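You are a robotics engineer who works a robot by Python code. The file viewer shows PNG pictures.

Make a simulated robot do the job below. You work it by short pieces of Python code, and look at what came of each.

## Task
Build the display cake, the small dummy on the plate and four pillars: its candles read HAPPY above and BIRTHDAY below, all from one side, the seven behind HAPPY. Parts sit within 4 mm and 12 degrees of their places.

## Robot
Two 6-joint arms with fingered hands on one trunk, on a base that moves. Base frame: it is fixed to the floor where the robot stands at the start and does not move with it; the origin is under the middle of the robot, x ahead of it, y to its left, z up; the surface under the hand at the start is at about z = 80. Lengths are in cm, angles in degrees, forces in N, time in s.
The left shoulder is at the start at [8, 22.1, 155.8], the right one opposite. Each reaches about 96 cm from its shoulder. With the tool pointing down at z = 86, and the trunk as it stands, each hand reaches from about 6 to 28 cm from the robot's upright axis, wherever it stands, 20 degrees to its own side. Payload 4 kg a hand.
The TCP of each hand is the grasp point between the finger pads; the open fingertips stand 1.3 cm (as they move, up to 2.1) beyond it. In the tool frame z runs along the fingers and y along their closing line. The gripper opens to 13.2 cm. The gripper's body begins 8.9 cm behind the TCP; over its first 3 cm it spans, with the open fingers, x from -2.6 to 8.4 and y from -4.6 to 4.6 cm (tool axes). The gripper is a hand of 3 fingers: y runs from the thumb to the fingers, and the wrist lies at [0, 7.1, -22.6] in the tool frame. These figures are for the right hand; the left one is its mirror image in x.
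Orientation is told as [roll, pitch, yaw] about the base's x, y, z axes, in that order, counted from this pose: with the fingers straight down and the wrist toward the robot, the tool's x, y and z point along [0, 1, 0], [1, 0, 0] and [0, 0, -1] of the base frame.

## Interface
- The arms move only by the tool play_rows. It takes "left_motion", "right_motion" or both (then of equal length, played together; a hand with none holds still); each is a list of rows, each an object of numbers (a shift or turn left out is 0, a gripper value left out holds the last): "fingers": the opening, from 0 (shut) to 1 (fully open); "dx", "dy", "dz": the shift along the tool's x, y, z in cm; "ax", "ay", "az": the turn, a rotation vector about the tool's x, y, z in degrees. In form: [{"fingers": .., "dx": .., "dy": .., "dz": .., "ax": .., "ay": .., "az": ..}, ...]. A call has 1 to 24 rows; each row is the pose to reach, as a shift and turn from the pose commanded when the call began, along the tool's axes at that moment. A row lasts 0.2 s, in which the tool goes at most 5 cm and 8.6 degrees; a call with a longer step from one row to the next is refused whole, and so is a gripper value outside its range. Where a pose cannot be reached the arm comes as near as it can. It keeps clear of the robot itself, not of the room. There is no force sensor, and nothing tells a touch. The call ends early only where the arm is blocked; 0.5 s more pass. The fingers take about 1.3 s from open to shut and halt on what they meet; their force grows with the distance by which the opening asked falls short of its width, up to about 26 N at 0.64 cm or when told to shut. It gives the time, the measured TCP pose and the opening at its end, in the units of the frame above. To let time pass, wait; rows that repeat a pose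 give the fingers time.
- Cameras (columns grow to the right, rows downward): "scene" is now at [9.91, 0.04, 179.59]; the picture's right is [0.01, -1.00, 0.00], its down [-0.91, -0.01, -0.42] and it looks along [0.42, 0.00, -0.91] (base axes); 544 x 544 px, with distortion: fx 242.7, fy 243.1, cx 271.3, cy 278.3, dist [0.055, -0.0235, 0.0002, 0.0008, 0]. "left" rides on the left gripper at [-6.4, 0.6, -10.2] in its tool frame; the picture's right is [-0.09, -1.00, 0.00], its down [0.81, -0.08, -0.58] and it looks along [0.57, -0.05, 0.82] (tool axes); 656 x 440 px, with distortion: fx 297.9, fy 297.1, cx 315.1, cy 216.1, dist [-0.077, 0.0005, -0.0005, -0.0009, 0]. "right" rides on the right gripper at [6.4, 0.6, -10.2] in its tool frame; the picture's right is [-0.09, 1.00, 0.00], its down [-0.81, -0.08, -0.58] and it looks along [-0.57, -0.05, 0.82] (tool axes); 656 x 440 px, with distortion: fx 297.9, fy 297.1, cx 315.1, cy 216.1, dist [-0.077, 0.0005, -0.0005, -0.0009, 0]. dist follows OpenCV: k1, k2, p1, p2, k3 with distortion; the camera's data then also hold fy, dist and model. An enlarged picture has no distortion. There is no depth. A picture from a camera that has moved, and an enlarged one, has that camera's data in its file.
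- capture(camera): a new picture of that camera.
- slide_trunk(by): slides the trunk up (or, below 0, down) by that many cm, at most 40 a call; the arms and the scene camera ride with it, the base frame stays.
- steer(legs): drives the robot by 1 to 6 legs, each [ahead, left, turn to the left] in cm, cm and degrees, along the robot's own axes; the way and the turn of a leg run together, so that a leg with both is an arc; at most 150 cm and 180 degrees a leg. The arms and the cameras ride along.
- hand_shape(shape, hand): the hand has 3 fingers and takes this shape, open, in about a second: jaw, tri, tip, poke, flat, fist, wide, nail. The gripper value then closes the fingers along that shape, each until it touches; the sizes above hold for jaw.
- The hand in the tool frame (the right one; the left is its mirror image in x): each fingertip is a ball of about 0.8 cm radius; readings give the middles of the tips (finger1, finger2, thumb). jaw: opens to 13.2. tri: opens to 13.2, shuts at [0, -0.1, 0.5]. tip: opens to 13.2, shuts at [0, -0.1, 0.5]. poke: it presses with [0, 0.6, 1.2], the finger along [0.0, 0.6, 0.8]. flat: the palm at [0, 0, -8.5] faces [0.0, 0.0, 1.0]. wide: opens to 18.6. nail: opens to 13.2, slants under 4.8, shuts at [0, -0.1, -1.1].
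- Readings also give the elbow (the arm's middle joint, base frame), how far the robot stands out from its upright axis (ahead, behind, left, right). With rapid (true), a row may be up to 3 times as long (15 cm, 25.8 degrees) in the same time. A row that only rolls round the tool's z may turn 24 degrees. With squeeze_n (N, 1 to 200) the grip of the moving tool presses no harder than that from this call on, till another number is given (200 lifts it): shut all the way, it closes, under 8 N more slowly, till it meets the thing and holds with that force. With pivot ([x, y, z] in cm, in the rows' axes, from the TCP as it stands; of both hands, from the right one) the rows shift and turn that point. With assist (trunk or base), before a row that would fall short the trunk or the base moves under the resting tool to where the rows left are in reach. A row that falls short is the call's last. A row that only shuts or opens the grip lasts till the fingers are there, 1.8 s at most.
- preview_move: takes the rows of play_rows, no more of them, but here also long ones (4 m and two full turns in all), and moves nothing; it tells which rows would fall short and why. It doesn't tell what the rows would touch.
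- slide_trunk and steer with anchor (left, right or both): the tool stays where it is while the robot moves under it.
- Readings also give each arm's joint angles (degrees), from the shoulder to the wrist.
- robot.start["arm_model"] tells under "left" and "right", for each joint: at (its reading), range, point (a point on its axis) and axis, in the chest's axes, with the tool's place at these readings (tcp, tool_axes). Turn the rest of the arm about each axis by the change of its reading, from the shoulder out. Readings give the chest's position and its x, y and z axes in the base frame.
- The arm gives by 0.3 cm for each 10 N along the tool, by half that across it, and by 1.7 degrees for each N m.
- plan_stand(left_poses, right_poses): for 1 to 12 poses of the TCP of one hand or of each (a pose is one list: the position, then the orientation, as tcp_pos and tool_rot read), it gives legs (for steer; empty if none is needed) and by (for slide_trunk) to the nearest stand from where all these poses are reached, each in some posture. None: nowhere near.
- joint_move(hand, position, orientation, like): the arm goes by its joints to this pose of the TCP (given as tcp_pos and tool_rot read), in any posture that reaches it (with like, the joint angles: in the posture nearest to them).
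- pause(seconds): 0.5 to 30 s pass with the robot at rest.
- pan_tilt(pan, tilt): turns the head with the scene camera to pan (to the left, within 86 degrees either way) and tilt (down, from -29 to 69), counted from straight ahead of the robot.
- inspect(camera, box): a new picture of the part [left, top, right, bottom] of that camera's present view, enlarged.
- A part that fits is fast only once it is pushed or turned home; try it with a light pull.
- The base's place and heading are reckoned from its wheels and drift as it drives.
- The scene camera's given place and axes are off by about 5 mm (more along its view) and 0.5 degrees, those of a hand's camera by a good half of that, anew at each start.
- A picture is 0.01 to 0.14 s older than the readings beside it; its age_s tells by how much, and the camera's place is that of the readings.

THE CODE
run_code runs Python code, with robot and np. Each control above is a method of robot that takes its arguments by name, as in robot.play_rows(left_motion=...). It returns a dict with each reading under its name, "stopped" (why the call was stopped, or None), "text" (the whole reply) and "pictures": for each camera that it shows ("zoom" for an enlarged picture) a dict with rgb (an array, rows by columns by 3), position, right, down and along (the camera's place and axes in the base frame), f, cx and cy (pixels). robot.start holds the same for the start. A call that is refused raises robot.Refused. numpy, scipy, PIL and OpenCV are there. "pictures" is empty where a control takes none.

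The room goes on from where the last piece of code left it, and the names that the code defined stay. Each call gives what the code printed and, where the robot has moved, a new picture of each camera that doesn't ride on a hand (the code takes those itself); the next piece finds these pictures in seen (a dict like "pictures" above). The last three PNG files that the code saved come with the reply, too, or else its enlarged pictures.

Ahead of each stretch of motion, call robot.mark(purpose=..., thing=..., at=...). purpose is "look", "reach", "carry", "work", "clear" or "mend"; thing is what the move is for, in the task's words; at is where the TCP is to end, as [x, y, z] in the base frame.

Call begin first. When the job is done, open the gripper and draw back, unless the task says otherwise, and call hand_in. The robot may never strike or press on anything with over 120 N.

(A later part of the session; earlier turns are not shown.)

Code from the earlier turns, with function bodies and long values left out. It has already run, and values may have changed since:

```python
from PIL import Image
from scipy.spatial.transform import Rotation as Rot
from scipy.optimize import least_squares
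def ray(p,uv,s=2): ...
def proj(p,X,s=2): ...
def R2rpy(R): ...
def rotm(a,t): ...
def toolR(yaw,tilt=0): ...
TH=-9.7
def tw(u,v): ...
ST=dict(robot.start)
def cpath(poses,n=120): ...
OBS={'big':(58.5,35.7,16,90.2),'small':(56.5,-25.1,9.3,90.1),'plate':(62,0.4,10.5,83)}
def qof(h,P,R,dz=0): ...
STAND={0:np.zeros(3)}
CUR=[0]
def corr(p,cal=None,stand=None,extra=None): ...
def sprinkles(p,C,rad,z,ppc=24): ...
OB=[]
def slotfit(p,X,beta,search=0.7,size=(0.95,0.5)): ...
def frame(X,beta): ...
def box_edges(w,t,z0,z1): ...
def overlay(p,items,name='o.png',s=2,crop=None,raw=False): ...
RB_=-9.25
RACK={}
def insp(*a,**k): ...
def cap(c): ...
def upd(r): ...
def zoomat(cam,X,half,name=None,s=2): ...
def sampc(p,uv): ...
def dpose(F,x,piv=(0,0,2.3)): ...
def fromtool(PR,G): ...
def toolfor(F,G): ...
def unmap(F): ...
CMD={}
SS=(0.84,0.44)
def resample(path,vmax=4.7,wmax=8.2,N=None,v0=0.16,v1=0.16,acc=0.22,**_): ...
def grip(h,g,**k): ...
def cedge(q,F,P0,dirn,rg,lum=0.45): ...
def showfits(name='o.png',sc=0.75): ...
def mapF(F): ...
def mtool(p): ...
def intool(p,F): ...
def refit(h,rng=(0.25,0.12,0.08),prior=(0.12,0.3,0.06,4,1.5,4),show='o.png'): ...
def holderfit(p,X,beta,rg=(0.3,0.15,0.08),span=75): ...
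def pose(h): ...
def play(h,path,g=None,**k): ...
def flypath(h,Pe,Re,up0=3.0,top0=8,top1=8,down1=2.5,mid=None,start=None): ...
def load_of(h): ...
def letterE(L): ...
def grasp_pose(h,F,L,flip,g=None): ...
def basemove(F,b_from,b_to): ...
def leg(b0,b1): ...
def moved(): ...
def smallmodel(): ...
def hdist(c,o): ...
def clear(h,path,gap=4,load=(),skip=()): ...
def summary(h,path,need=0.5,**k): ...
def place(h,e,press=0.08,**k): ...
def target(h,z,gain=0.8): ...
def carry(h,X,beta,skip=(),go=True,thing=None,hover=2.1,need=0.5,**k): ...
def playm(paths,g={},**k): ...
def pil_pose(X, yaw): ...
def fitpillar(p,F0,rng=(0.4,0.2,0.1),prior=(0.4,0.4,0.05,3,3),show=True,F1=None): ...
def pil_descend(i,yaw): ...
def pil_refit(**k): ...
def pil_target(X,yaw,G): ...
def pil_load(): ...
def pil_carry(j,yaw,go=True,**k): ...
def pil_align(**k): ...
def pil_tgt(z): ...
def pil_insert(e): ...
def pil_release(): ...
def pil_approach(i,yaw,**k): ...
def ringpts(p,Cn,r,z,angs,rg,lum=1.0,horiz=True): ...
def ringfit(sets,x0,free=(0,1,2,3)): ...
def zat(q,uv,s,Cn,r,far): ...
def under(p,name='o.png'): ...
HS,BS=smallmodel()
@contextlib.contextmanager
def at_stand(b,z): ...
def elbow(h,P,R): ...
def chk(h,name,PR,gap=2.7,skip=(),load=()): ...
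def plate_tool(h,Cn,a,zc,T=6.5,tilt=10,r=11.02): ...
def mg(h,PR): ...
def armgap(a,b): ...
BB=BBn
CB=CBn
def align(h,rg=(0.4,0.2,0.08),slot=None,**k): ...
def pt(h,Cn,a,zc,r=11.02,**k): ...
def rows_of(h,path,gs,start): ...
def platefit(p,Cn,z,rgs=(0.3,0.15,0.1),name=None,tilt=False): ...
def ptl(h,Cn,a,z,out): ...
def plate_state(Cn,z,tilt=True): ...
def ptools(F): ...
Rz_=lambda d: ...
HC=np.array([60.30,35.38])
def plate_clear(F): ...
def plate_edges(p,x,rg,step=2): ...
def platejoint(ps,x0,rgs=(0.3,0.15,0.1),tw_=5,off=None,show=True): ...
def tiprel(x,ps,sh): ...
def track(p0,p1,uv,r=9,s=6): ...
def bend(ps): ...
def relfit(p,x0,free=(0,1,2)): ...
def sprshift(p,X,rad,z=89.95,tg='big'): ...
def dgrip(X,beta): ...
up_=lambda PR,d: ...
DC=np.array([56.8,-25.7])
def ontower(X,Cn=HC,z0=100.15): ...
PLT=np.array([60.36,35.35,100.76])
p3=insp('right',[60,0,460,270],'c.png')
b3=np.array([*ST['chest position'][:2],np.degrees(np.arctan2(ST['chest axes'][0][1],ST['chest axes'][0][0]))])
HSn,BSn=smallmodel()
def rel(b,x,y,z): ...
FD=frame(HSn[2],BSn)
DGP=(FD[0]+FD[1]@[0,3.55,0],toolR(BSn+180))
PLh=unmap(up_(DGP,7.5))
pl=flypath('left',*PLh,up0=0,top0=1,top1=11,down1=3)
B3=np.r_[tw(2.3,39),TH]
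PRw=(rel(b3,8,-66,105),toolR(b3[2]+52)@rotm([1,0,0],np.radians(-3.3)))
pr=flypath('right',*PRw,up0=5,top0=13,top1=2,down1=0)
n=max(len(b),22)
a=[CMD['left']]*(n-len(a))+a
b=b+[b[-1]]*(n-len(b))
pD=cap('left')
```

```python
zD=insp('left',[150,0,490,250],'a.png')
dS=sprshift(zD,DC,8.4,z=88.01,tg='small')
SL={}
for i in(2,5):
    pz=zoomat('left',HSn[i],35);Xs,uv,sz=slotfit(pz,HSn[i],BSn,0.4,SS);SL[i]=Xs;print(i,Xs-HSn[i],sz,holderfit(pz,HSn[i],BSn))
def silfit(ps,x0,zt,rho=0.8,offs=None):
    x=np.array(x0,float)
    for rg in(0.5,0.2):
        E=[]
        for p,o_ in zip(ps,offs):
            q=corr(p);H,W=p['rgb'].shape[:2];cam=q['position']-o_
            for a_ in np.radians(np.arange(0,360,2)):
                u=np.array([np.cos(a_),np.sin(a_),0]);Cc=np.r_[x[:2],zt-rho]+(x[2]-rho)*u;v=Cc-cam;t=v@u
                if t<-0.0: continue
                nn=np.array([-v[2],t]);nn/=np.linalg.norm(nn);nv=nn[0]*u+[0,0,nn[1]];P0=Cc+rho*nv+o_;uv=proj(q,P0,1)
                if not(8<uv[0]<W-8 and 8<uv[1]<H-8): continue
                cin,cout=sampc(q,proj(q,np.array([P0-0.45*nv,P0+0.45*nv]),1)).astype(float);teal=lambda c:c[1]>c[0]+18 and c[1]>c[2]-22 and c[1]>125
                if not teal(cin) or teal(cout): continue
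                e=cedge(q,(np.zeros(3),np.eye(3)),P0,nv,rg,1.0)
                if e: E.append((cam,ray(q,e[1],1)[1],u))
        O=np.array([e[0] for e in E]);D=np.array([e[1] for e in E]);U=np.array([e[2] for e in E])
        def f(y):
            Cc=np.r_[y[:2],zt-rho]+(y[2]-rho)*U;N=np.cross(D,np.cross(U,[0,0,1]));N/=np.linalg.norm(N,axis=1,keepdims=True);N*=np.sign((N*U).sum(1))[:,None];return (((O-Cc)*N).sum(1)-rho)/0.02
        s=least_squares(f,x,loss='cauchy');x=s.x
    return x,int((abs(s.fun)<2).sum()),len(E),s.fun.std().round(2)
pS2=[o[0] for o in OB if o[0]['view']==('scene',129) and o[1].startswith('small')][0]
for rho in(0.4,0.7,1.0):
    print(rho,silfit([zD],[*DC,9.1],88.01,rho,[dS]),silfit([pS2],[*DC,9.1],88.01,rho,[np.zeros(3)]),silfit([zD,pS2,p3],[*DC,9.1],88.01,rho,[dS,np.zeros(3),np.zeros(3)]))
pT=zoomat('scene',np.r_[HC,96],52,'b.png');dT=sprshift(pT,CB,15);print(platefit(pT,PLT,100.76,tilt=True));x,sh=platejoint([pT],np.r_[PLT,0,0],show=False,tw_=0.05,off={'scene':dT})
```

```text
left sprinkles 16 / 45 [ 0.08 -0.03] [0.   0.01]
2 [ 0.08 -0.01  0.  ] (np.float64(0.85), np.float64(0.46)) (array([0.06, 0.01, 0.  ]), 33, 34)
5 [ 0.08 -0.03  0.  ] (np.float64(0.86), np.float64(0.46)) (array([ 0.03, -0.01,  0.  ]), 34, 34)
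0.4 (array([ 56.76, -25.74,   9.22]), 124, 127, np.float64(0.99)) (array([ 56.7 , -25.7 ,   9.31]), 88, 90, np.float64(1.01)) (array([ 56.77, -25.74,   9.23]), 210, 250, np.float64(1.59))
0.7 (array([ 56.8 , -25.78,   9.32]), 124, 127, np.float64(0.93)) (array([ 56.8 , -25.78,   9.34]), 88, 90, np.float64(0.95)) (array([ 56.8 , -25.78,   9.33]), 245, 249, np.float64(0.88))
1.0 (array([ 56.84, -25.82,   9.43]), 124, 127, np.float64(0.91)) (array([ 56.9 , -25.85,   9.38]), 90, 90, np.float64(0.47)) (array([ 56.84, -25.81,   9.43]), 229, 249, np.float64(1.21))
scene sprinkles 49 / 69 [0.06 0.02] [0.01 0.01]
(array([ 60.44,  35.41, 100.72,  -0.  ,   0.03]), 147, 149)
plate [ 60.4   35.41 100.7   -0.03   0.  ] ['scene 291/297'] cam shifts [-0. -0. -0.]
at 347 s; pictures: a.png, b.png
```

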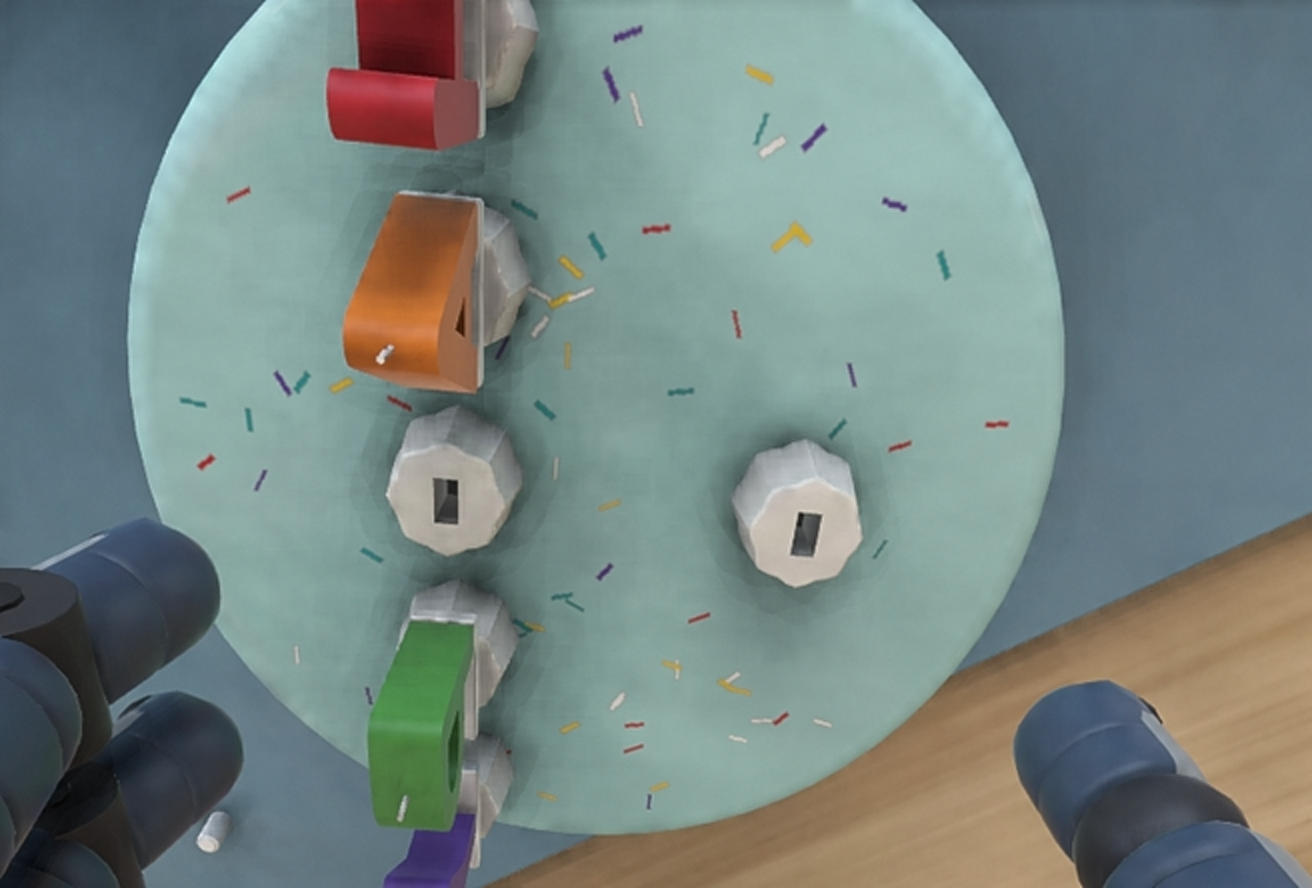

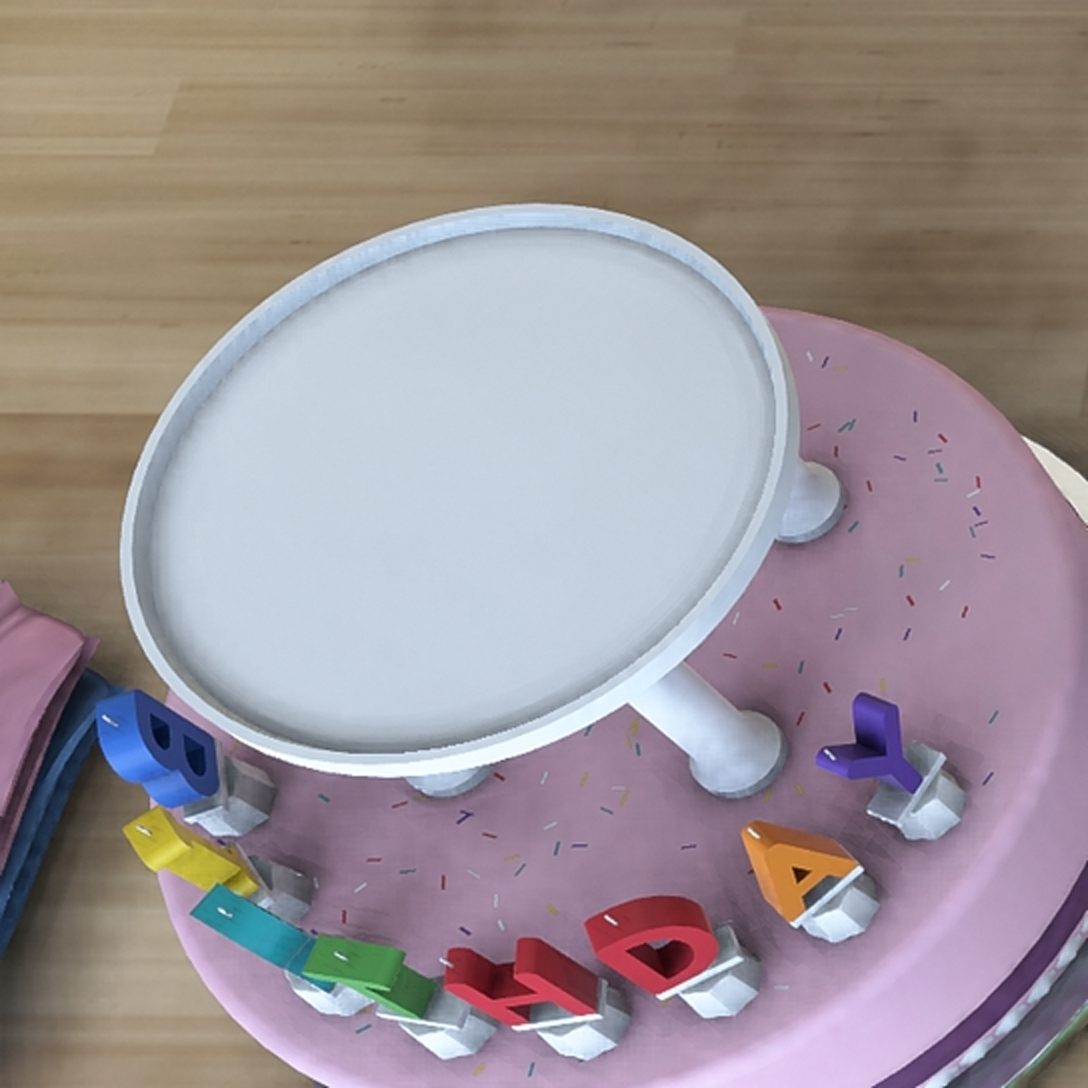

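```python
DC=np.array([56.80,-25.78]);FD0=frame(np.r_[DC,88.01],BSn)
sp=sprinkles(zD,DC,8.6,88.01);DM=np.array([FD0[1].T@(s[0]-dS-FD0[0]) for s in sp]);DCOL=np.array([s[2] for s in sp])
DH={i:FD0[1].T@(HSn[i]-FD0[0]) for i in range(6)}
for i in(2,5): DH[i]=FD0[1].T@(SL[i]-dS-FD0[0])
print(len(DM),DH)
def dummyfit(p,F0,pr=(1,1,1,2,2,5),search=0.8,vb=True):
    q=corr(p);sp=sprinkles(p,F0[0],8.8,F0[0][2]);Bm=np.array([F0[1].T@(s[0]-F0[0]) for s in sp])[:,:2];col=DCOL@np.array([s[2] for s in sp]).T;best=None
    for rot in(0,-1.5,1.5,-3,3):
        A=DM[:,:2]@Rz_(rot)[:2,:2].T;D=Bm[None]-A[:,None];cand=D[(np.linalg.norm(D,axis=2)<search)&(col>0.6)]
        if not len(cand): continue
        sc=[(np.linalg.norm(cand-c,axis=1)<0.15).sum() for c in cand];t=cand[np.argmax(sc)]
        if best is None or max(sc)>best[0]: best=(max(sc),D-t)
    e=np.linalg.norm(best[1],axis=2)+9*(col<0.6);pairs=[(e[:,j].argmin(),j) for j in range(len(sp)) if e[:,j].min()<0.25]
    Xm=DM[[i for i,j in pairs]];dirs=np.array([ray(q,sp[j][1])[1] for i,j in pairs]);sg=0.0003 if p['cam']=='scene' else 0.001
    def f(x):
        F=dpose(F0,x);v=F[0]+Xm@F[1].T-q['position'];v/=np.linalg.norm(v,axis=1,keepdims=True);return np.r_[np.cross(v,dirs).ravel()/sg,x/np.array(pr)]
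    s=least_squares(f,np.zeros(6),loss='soft_l1');r=np.linalg.norm(s.fun[:-6].reshape(-1,3),axis=1);F=dpose(F0,s.x)
    if vb: print(p['cam'],'dummy',len(pairs),'/',len(sp),'res',np.median(r).round(2),r.max().round(1),'top centre',F[0],'beta',round(np.degrees(np.arctan2(F[1][1,1],F[1][0,1])),2),'tilt xy',np.degrees([-F[1][1,2],F[1][0,2]]))
    return F
Fd=dummyfit(zD,FD0);dummyfit(pS2,FD0,pr=(1,1,.05,.2,.2,5))
h='left';Pg,Rg=unmap((DGP[0]+dS,DGP[1]));P,R=CMD[h];Pg[:2]-=(pose(h)[0]-P)[:2];print(Pg)
pa=resample(cpath([(P,R),(np.r_[Pg[:2],P[2]-1.5],Rg),(Pg+[0,0,3],Rg),(Pg,Rg)]),v1=0.06,acc=0.12);print([c[1] for c in clear(h,pa,gap=10.3)],[mg(h,x_) for x_ in pa])
```

```text
45 {0: array([-7.17, -2.79,  1.68]), 1: array([-3.57, -2.79,  1.68]), 2: array([ 0.01, -2.78,  1.68]), 3: array([ 3.62, -2.79,  1.68]), 4: array([ 7.21, -2.79,  1.68]), 5: array([0.02, 4.01, 1.68])}
left dummy 43 / 46 res 0.04 0.4 top centre [ 56.88 -25.81  88.01] beta 45.64 tilt xy [-0.  0.]
scene dummy 35 / 41 res 0.16 0.7 top centre [ 56.8  -25.78  88.02] beta 45.7 tilt xy [0.02 0.  ]
[ 57.32 -25.29  89.45]
[(1.4, 'sh3', 0), (1.1, 'sh3', 0), (1.1, 'sh3', 0), (0.8, 'sh2', 1), (0.5, 'sh2', 1), (0.2, 'small', 1)] [18, 20, 23, 26, 23, 22]
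at 347 s; pictures: none, as the robot has not moved
```

```python
robot.mark(purpose='reach',thing='small dummy',at=Pg.round(1).tolist());play(h,pa,0.77)
def tips_on_dummy(p,F):
    P,R=mtool(p);L=(P+np.array(ST[p['cam']+'_fingertips'])@R.T-F[0])@F[1];print('tips in the dummy frame',L.round(2).tolist());return L
zG=insp('left',[90,0,560,316],'a.png');Fd=dummyfit(zG,FD0);L=tips_on_dummy(zG,Fd);GD0=intool(zG,Fd)
```

```text
left at [ 57.4  -25.26  89.41] [  -0.1    0.  -134.1] gap 10.3 read-cmd [ 0.13  0.05 -0.07  0.08  0.08  0.28] t 348.8 chest z 147.36
left dummy 31 / 42 res 0.23 2.8 top centre [ 56.83 -25.86  88.1 ] beta 45.66 tilt xy [-0.   -0.03]
tips in the dummy frame [[-1.13, -5.01, 0.71], [1.3, -4.96, 0.76], [0.07, 6.92, 0.79]]
at 349 s; pictures: scene, a.png
```

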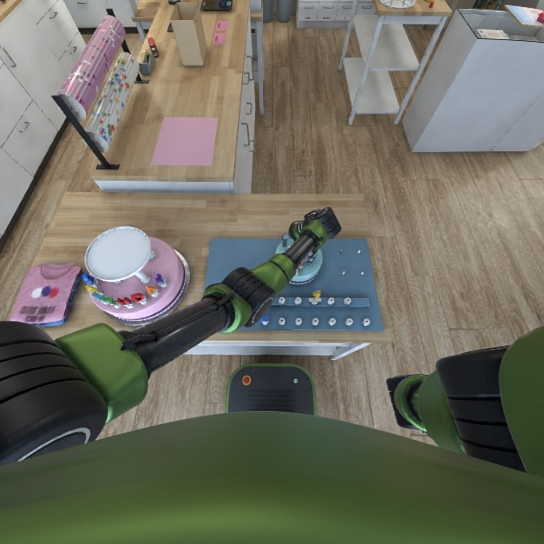

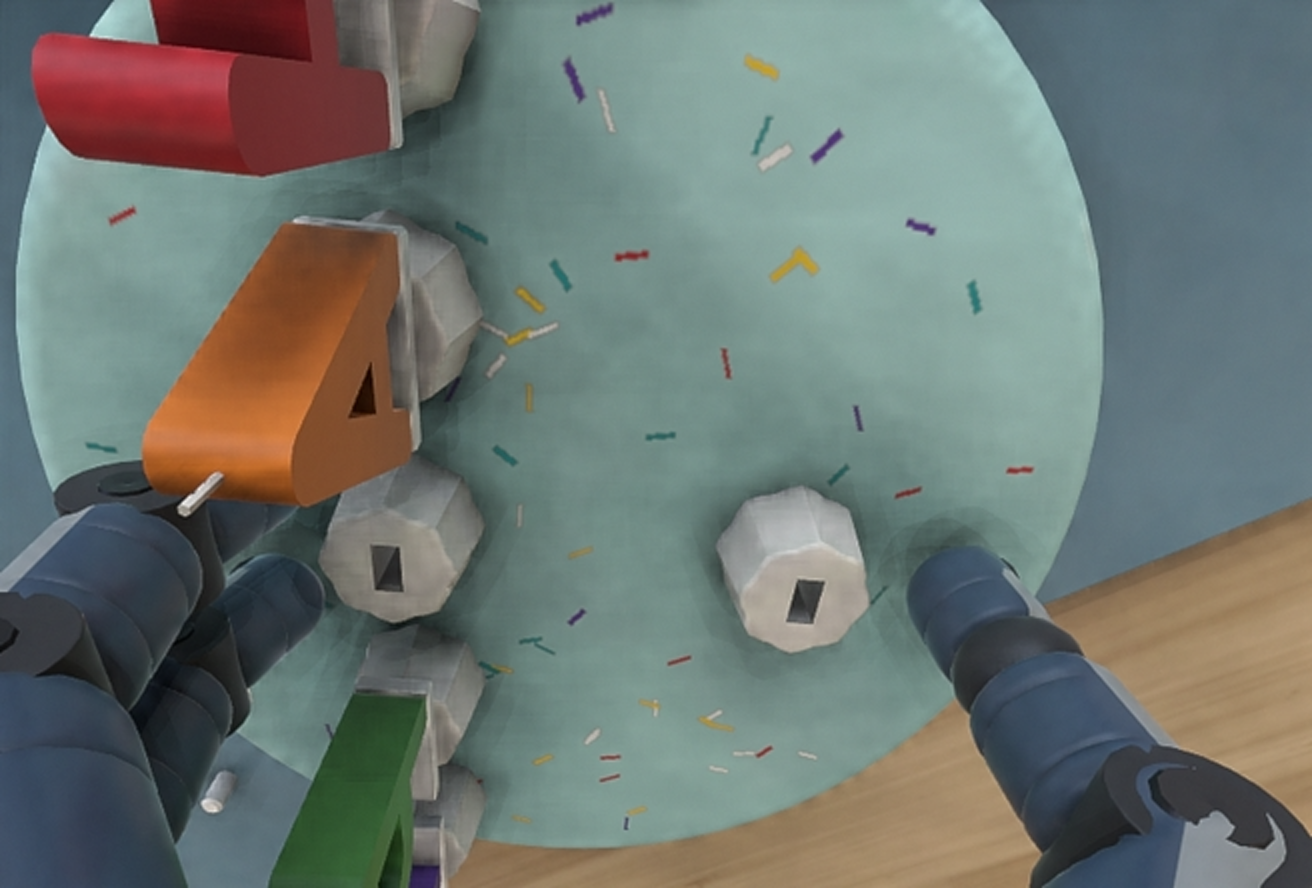

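```python
P,R=CMD[h];dP=Fd[1]@[-0.07,-0.12,0.17]
playm({h:[(P+dP,R),(P+dP,R)]},{h:[0.73,0.7]},squeeze_n=20)
grip(h,0.3,squeeze_n=20)
zG=insp('left',[90,0,560,316],'a.png');Fd1=dummyfit(zG,Fd);L=tips_on_dummy(zG,Fd1);GD1=intool(zG,Fd1)
```

```text
left at [ 57.25 -25.31  89.57] [  -0.1    0.  -134.1] gap 9.23 read-cmd [ 0.11  0.03 -0.09  0.07  0.06  0.25] t 349.9 chest z 147.36
left gap 7.85 [[-1.22, 4.97, 0.55], [1.18, 4.78, 0.56], [-0.09, -4.76, 0.35]]
left dummy 31 / 42 res 0.17 2.2 top centre [ 56.83 -25.76  88.07] beta 45.53 tilt xy [-0.01 -0.02]
tips in the dummy frame [[-1.14, -4.24, 0.94], [1.26, -4.04, 0.92], [-0.06, 5.49, 1.13]]
at 351 s; pictures: scene, a.png
```

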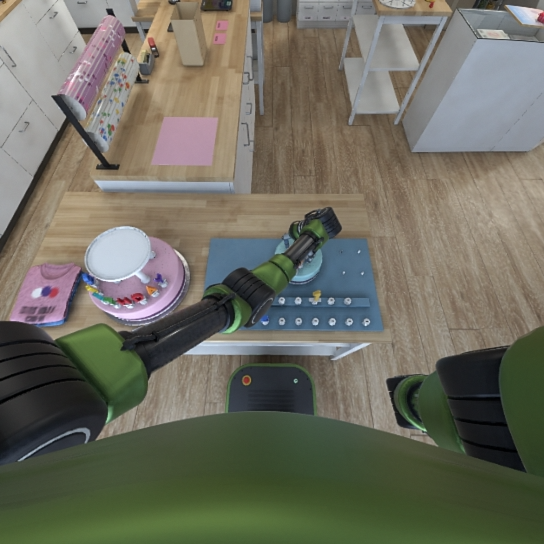

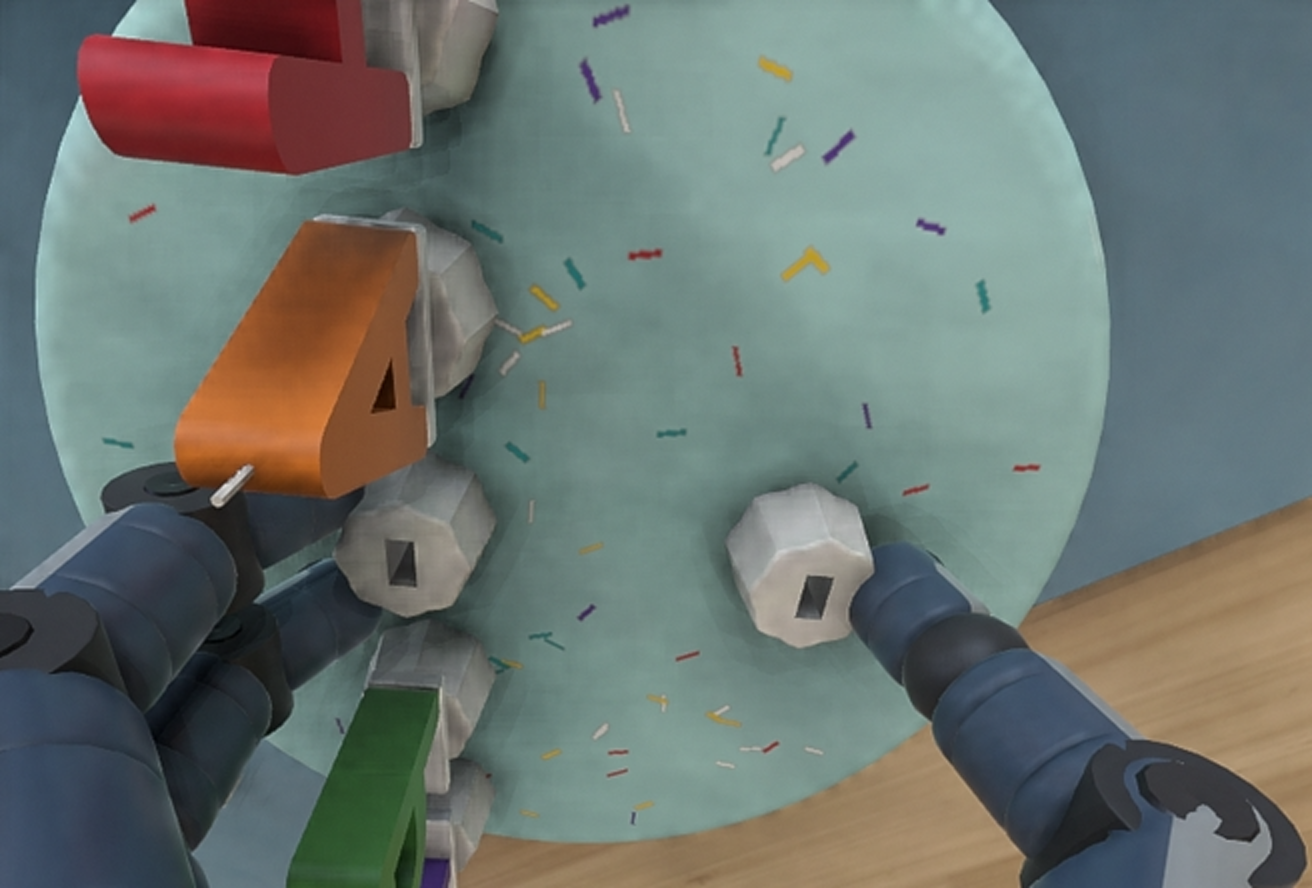

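```python
robot.mark(purpose='carry',thing='small dummy',at=ontower(DGP[0]).round(1).tolist())
P,R=CMD[h];play(h,[(P+[0,0,d],R) for d in(0.2,0.7,1.4,2.1,2.5)]);print(ST['left_fingertips'])
zG=insp('left',[90,0,560,316],'a.png');Fd2=dummyfit(zG,fromtool(mtool(zG),GD1));L=tips_on_dummy(zG,Fd2);GD2=intool(zG,Fd2)
```

```text
left at [ 57.24 -25.3   92.11] [  -0.1    0.  -134.1] gap 7.84 read-cmd [ 0.09  0.05 -0.02  0.12  0.05  0.29] t 352.5 chest z 147.32
[[-1.22, 4.97, 0.55], [1.18, 4.78, 0.56], [-0.09, -4.76, 0.35]]
left dummy 31 / 39 res 0.19 2.0 top centre [ 56.78 -25.74  90.61] beta 45.32 tilt xy [ 0.32 -0.03]
tips in the dummy frame [[-1.1, -4.24, 0.97], [1.29, -4.03, 0.96], [-0.06, 5.5, 1.13]]
at 353 s; pictures: scene, a.png
```

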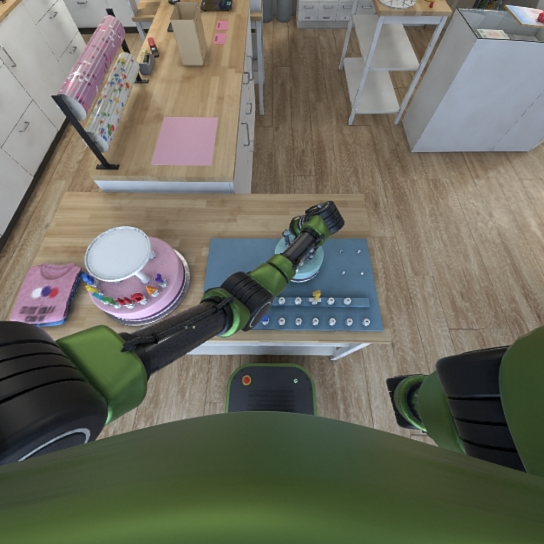

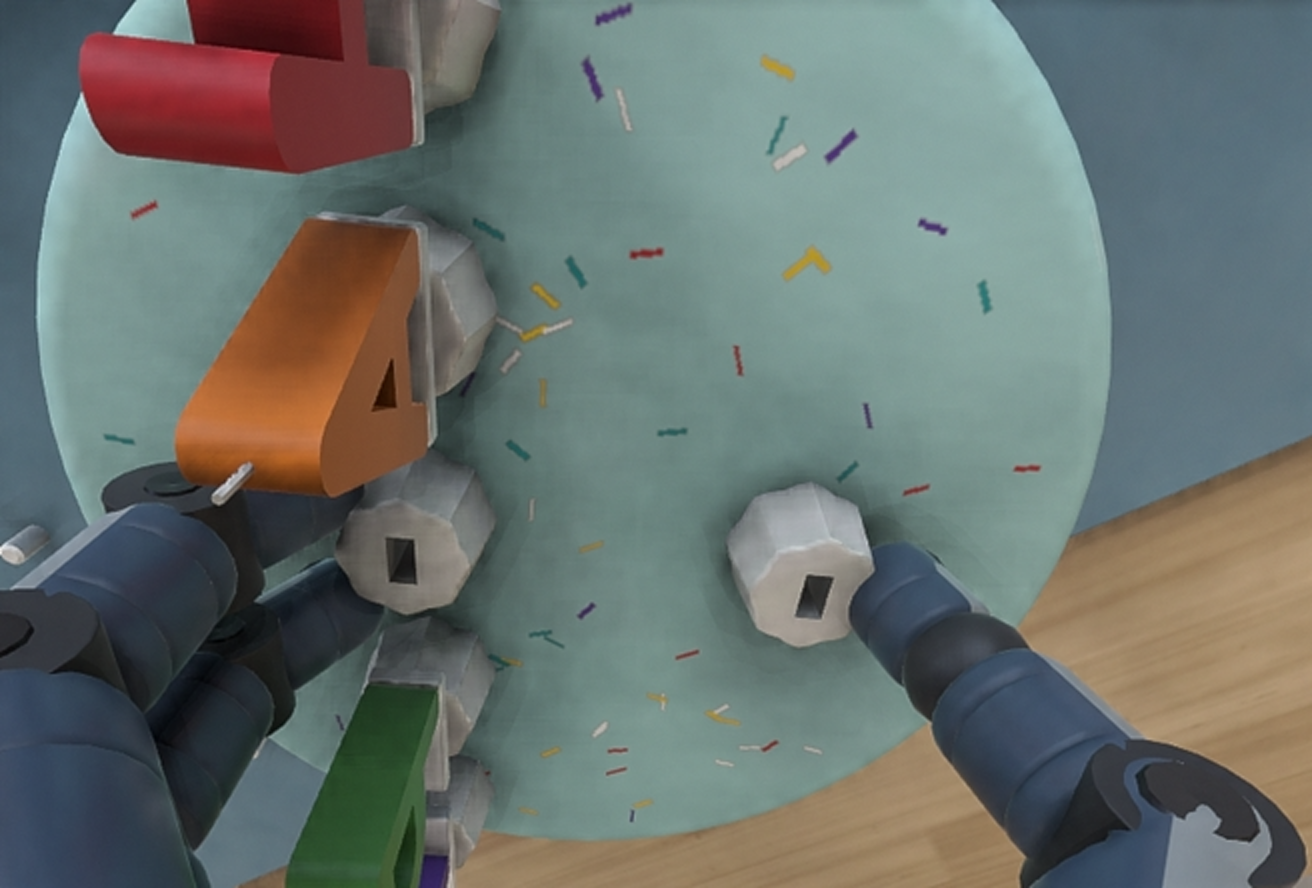

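```python
PLT=np.array([60.37,35.37,100.74]);BETA_T=float(np.mean(BB));print(BETA_T)
FT=frame(np.r_[PLT[:2],107.1],BETA_T)
Fh=(FT[0]+[0,0,3.4],FT[1]);PRh=basemove(unmap(toolfor(Fh,GD2)),B3,b3);print(PRh[0],R2rpy(PRh[1]))
P,R=CMD[h];Rm=lambda f:Rot.from_rotvec(f*Rot.from_matrix(PRh[1]@R.T).as_rotvec()).as_matrix()@R
cp=[(P,R),(P+[0,0,5],R),(P*0.75+PRh[0]*0.25+[0,0,8],Rm(0.35)),(P*0.3+PRh[0]*0.7+[0,0,5],Rm(0.8)),PRh]
pa=resample(cpath(cp),vmax=2.8,wmax=5.5,v0=0.2,v1=0.1,acc=0.12);print(len(pa))
def dummy_clear(PR,G,skip=()):
    F=fromtool(mapF(PR),G);best=(99,'')
    for a_ in np.radians(np.arange(0,360,10)):
        for r in(9.6,6,3):
            c=F[0]+F[1]@[r*np.cos(a_),r*np.sin(a_),-7.0]
            for n_,o_ in OBS.items():
                if n_ not in skip: best=min(best,(round(float(hdist(c,o_)),1),n_))
    return best
for k in ['small']+[f'sh{i}' for i in range(6)]: OBS.pop(k,None)
for PR in pa: print(PR[0].round(1),R2rpy(PR[1]).round(0),qof(h,*PR).round(0),mg(h,PR),elbow(h,*PR),dummy_clear(PR,GD2))
armgap(pa,[CMD['right']]*len(pa))
```

```text
-9.359425637114999
[ 53.63  -8.37 112.  ] [  0.14  -0.23 171.49]
18
[ 57.2 -25.3  92.8] [   0.   -0. -134.] [-39.  37.  52. -39. -92. -87.] 22 [28.  6.] (7.0, 'N1')
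[ 57.2 -25.2  93.8] [   0.   -0. -135.] [-39.  37.  54. -39. -93. -88.] 21 [27.  6.] (7.0, 'N1')
[ 57.1 -25.1  95.1] [   0.   -0. -135.] [-39.  36.  58. -39. -95. -91.] 20 [27.  6.] (7.0, 'N1')
[ 57.1 -24.7  96.7] [   0.   -0. -137.] [-39.  35.  62. -40. -97. -94.] 18 [27.  7.] (6.9, 'N1')
[ 56.9 -24.1  98.5] [   0.   -0. -140.] [-38.  34.  68. -40. -98. -99.] 17 [26.  7.] (6.8, 'N1')
[ 56.7 -23.1 100.6] [   0.   -0. -144.] [ -38.   32.   75.  -39.  -99. -106.] 16 [26.  8.] (6.8, 'N1')
[ 56.4 -21.8 102.6] [   0.   -0. -149.] [ -37.   30.   82.  -39.  -99. -113.] 16 [25.  9.] (6.9, 'N1')
[ 56.2 -20.4 104.4] [   0.   -0. -154.] [ -36.   28.   88.  -37.  -99. -120.] 16 [24. 10.] (7.5, 'N1')
[ 55.8 -18.9 106. ] [   0.   -0. -159.] [ -35.   26.   94.  -35.  -99. -127.] 16 [24. 11.] (8.5, 'N1')
[ 55.5 -17.3 107.5] [   0.   -0. -165.] [ -33.   24.   99.  -33.  -99. -134.] 16 [23. 12.] (9.7, 'N1')
[ 55.2 -15.7 108.8] [   0.   -0. -170.] [ -32.   23.  104.  -30.  -99. -141.] 16 [23. 13.] (11.1, 'N1')
[ 54.8 -14.2 109.8] [   0.   -0. -174.] [ -30.   21.  108.  -27.  -99. -146.] 16 [22. 13.] (11.0, 'N4')
[ 54.5 -12.7 110.6] [   0.   -0. -178.] [ -28.   20.  112.  -24.  -99. -151.] 15 [22. 14.] (10.7, 'N4')
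[ 54.3 -11.4 111.1] [  0.  -0. 179.] [ -27.   19.  114.  -21.  -99. -155.] 15 [22. 15.] (10.6, 'N4')
[ 54.  -10.3 111.5] [  0.  -0. 176.] [ -25.   18.  117.  -19. -100. -158.] 13 [21. 15.] (10.6, 'N4')
[ 53.8  -9.4 111.8] [  0.  -0. 174.] [ -24.   18.  118.  -17. -100. -161.] 11 [21. 16.] (10.5, 'N4')
[ 53.7  -8.8 111.9] [  0.  -0. 172.] [ -23.   17.  119.  -16. -100. -163.] 9 [21. 16.] (10.6, 'N4')
[ 53.6  -8.4 112. ] [  0.  -0. 171.] [ -23.   17.  120.  -15. -100. -164.] 8 [21. 16.] (10.6, 'N4')
between the arms [29, 29, 29, 29, 29, 30, 30, 31, 31, 32, 33, 33, 34, 34, 35, 35, 35, 36]
at 353 s; pictures: none, as the robot has not moved
```

```python
play(h,pa);print(ST['left_fingertips'])
zG=insp('left',[90,0,560,316],'a.png');Fd3=dummyfit(zG,fromtool(mtool(zG),GD2));L=tips_on_dummy(zG,Fd3);GD3=intool(zG,Fd3)
```

```text
left at [ 53.68  -8.41 112.07] [  0.1  -0.3 171.5] gap 6.91 read-cmd [ 0.1  -0.07  0.13  0.02  0.08  0.04] t 356.7 chest z 147.36
[[-1.24, 5.29, 0.48], [1.21, 3.29, 0.45], [0.05, -4.27, 0.49]]
left dummy 29 / 39 res 0.19 0.9 top centre [ 52.72  -7.99 110.49] beta -10.54 tilt xy [ 1.59 -1.29]
tips in the dummy frame [[-0.92, -4.16, 1.16], [1.46, -2.07, 1.23], [0.05, 5.44, 0.98]]
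at 357 s; pictures: scene, a.png
```

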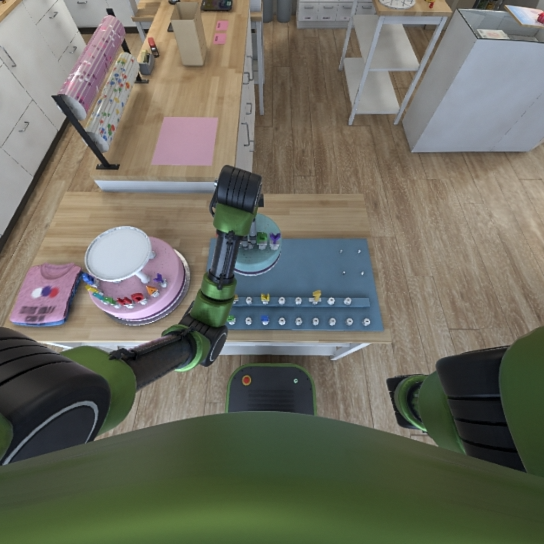

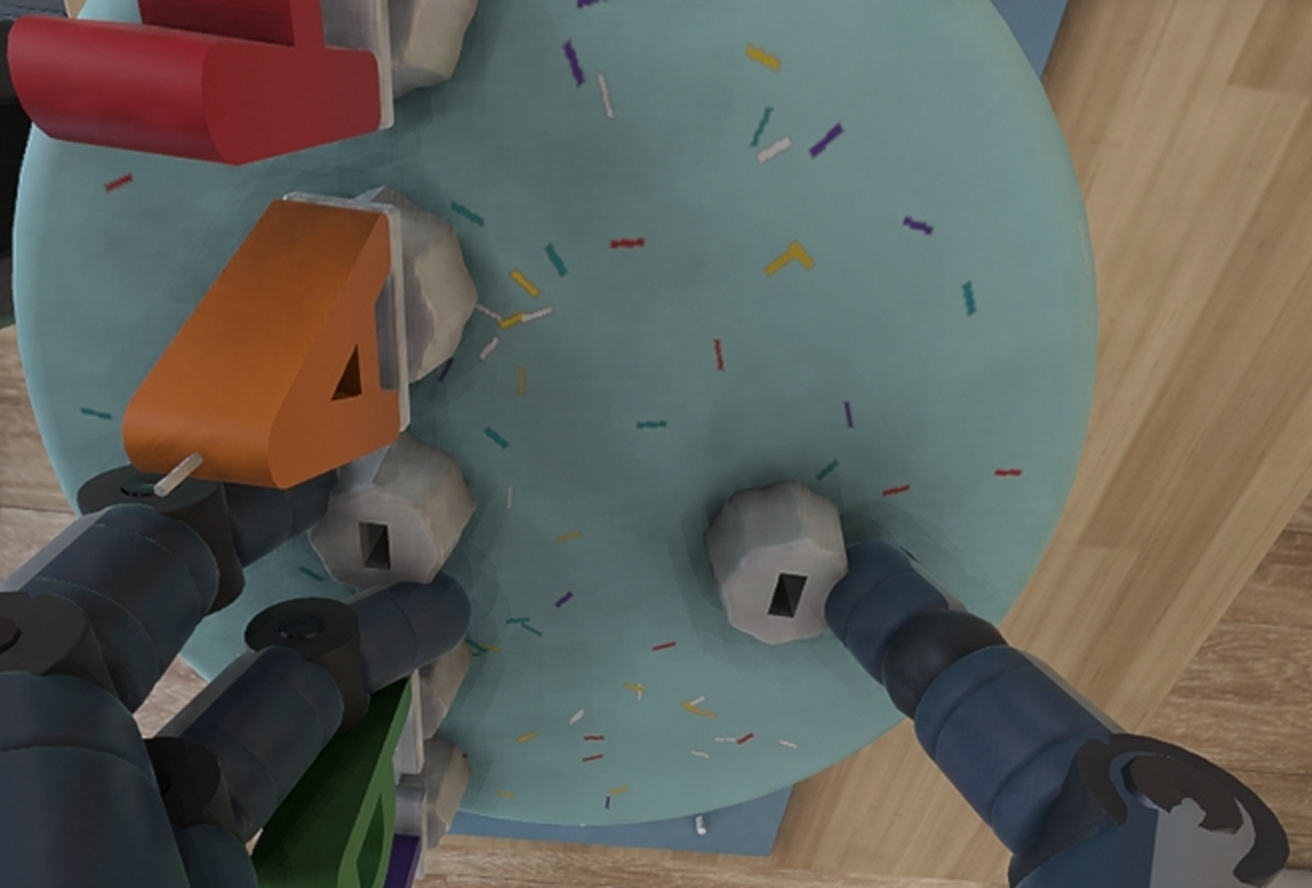

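```python
zA=insp('left',[130,130,330,400],'a.png');zB=zoomat('scene',Fd3[0]+[0,0,0],46,'b.png')
pF=cap('left')
it=[]
for i,Lt in((0,'H'),(1,'A'),(3,'P'),(4,'Y')):
    Fl=(Fd3[0]+Fd3[1]@DH[i],Fd3[1]);it.append((Fl,letterE(Lt)+box_edges(2.76,1.25,0,0.3)[:12],(255,255,0)))
overlay(pF,it,'c.png',s=2)
```

```text
at 357 s; pictures: a.png, b.png, c.png
```

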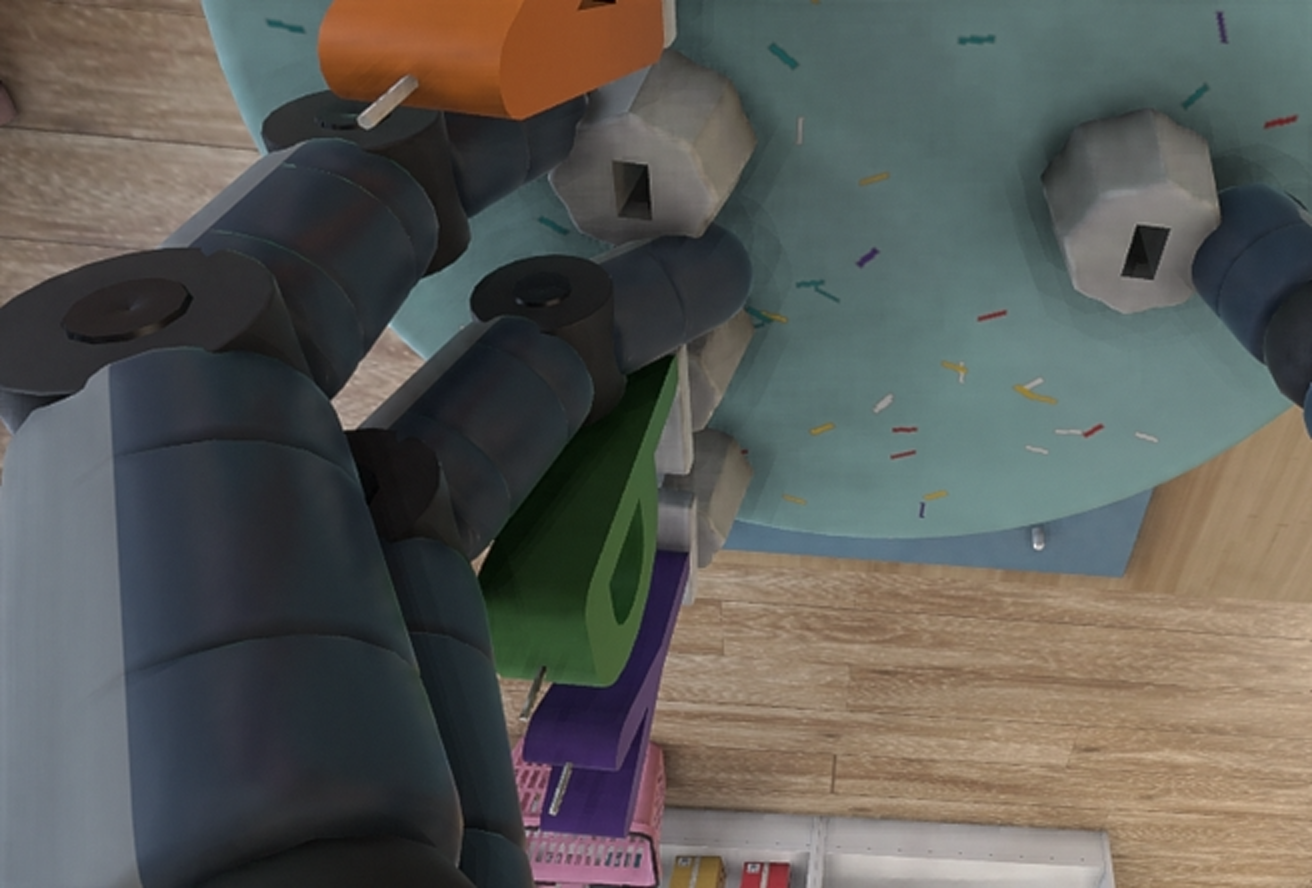

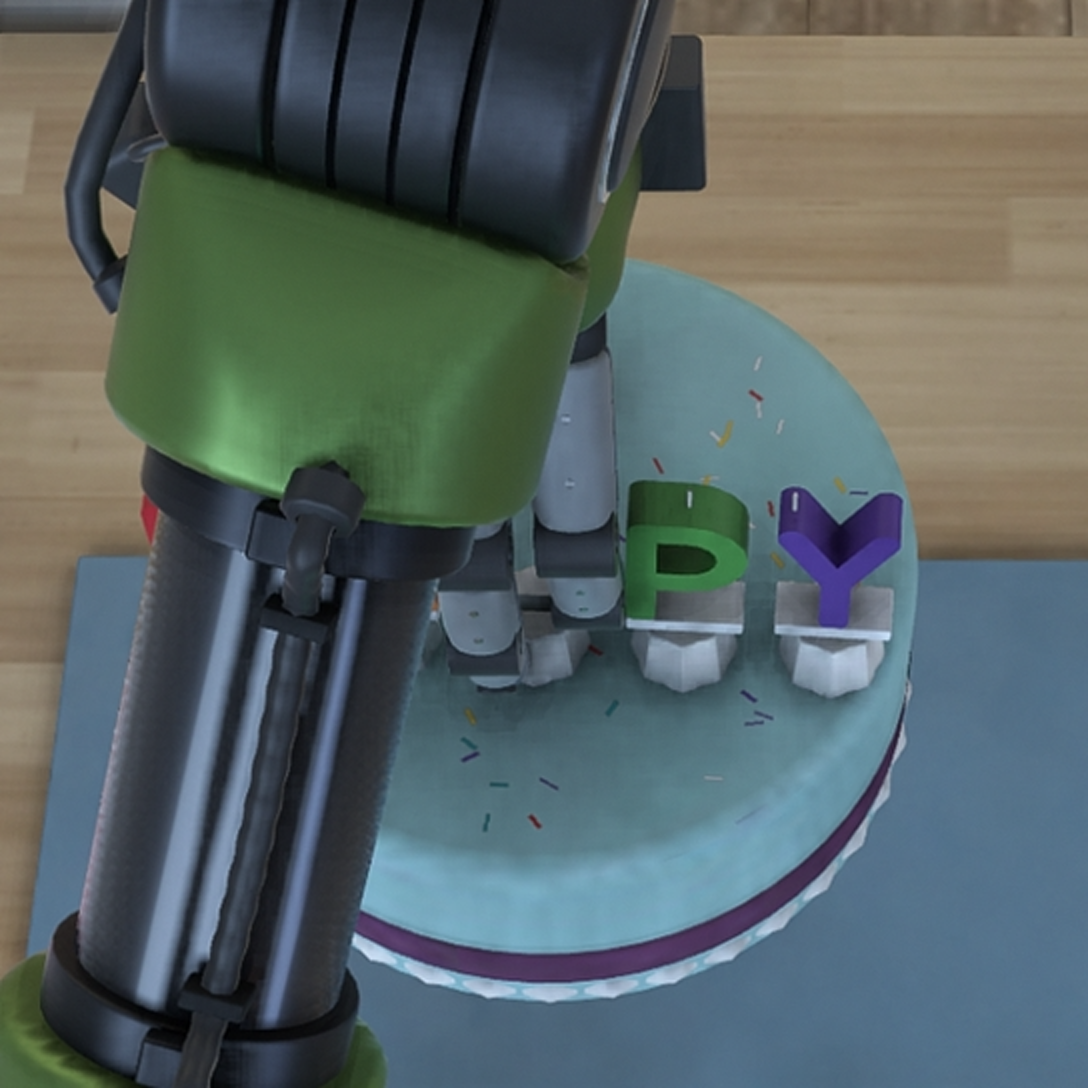

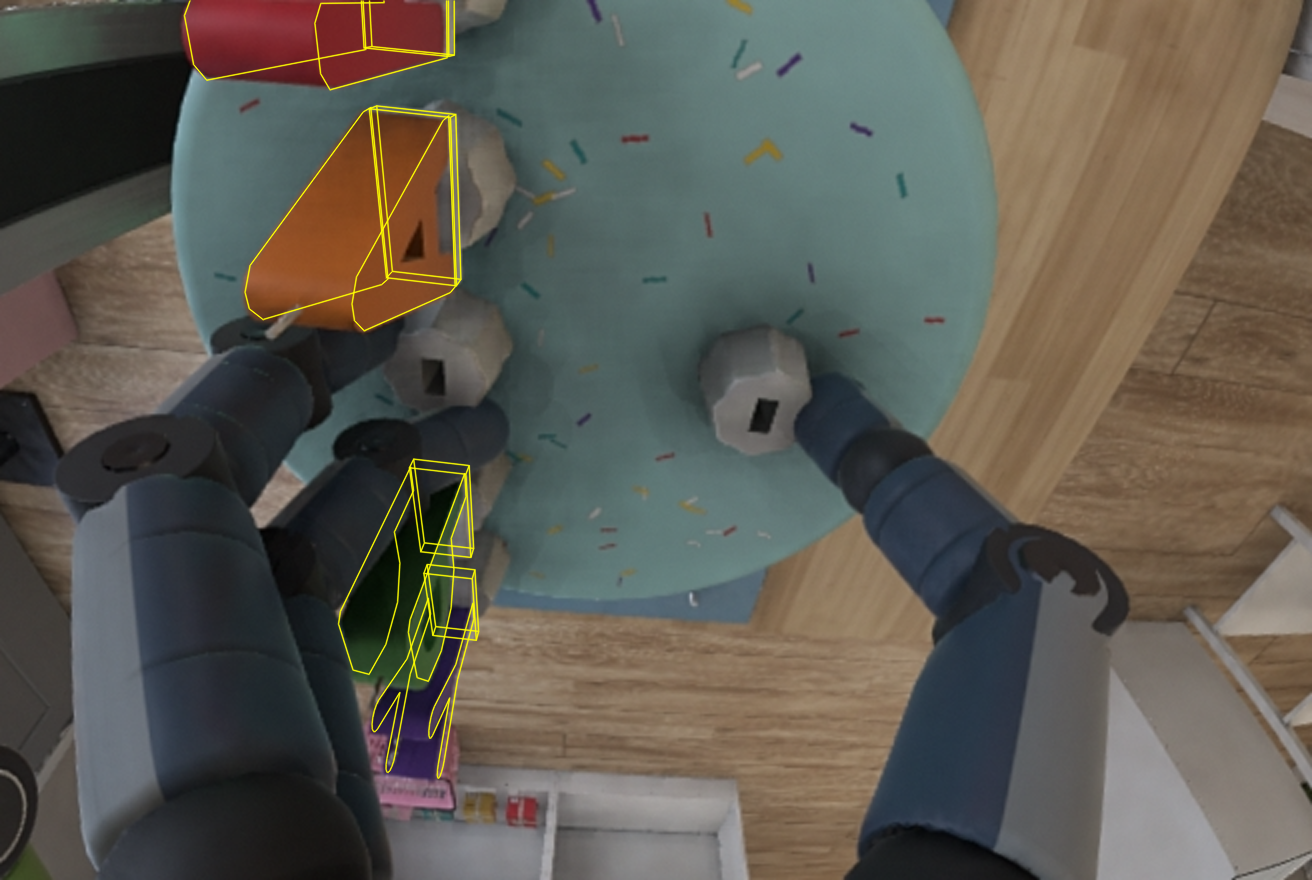

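```python
L=leg(b3,B3);print(L)
r=upd(robot.steer(legs=[L]));print(r['stopped'],ST['robot x, y, heading'],ST['chest position'],ST['t'])
moved();CUR[0]=4;STAND[4]=STAND[3].copy();print(ST['left_fingertips'])
zG=insp('left',[90,0,560,316],'a.png');Fd4=dummyfit(zG,fromtool(mtool(zG),GD3));L=tips_on_dummy(zG,Fd4);GD4=intool(zG,Fd4)
p1=zoomat('scene',np.r_[HC-[2,0],99],58,'b.png')
```

```text
[-0.12769140466201018, 44.370783558910546, -0.2668771707433564]
None [8.41, 37.32, -9.7] [8.56, 36.88, 147.35] 359.6
[[-1.24, 5.29, 0.48], [1.21, 3.29, 0.45], [0.05, -4.27, 0.49]]
left dummy 29 / 38 res 0.19 0.9 top centre [ 60.11  34.9  110.5 ] beta -10.42 tilt xy [ 1.6  -1.14]
tips in the dummy frame [[-0.92, -4.15, 1.17], [1.46, -2.07, 1.23], [0.05, 5.44, 0.98]]
at 360 s; pictures: scene, a.png, b.png
```

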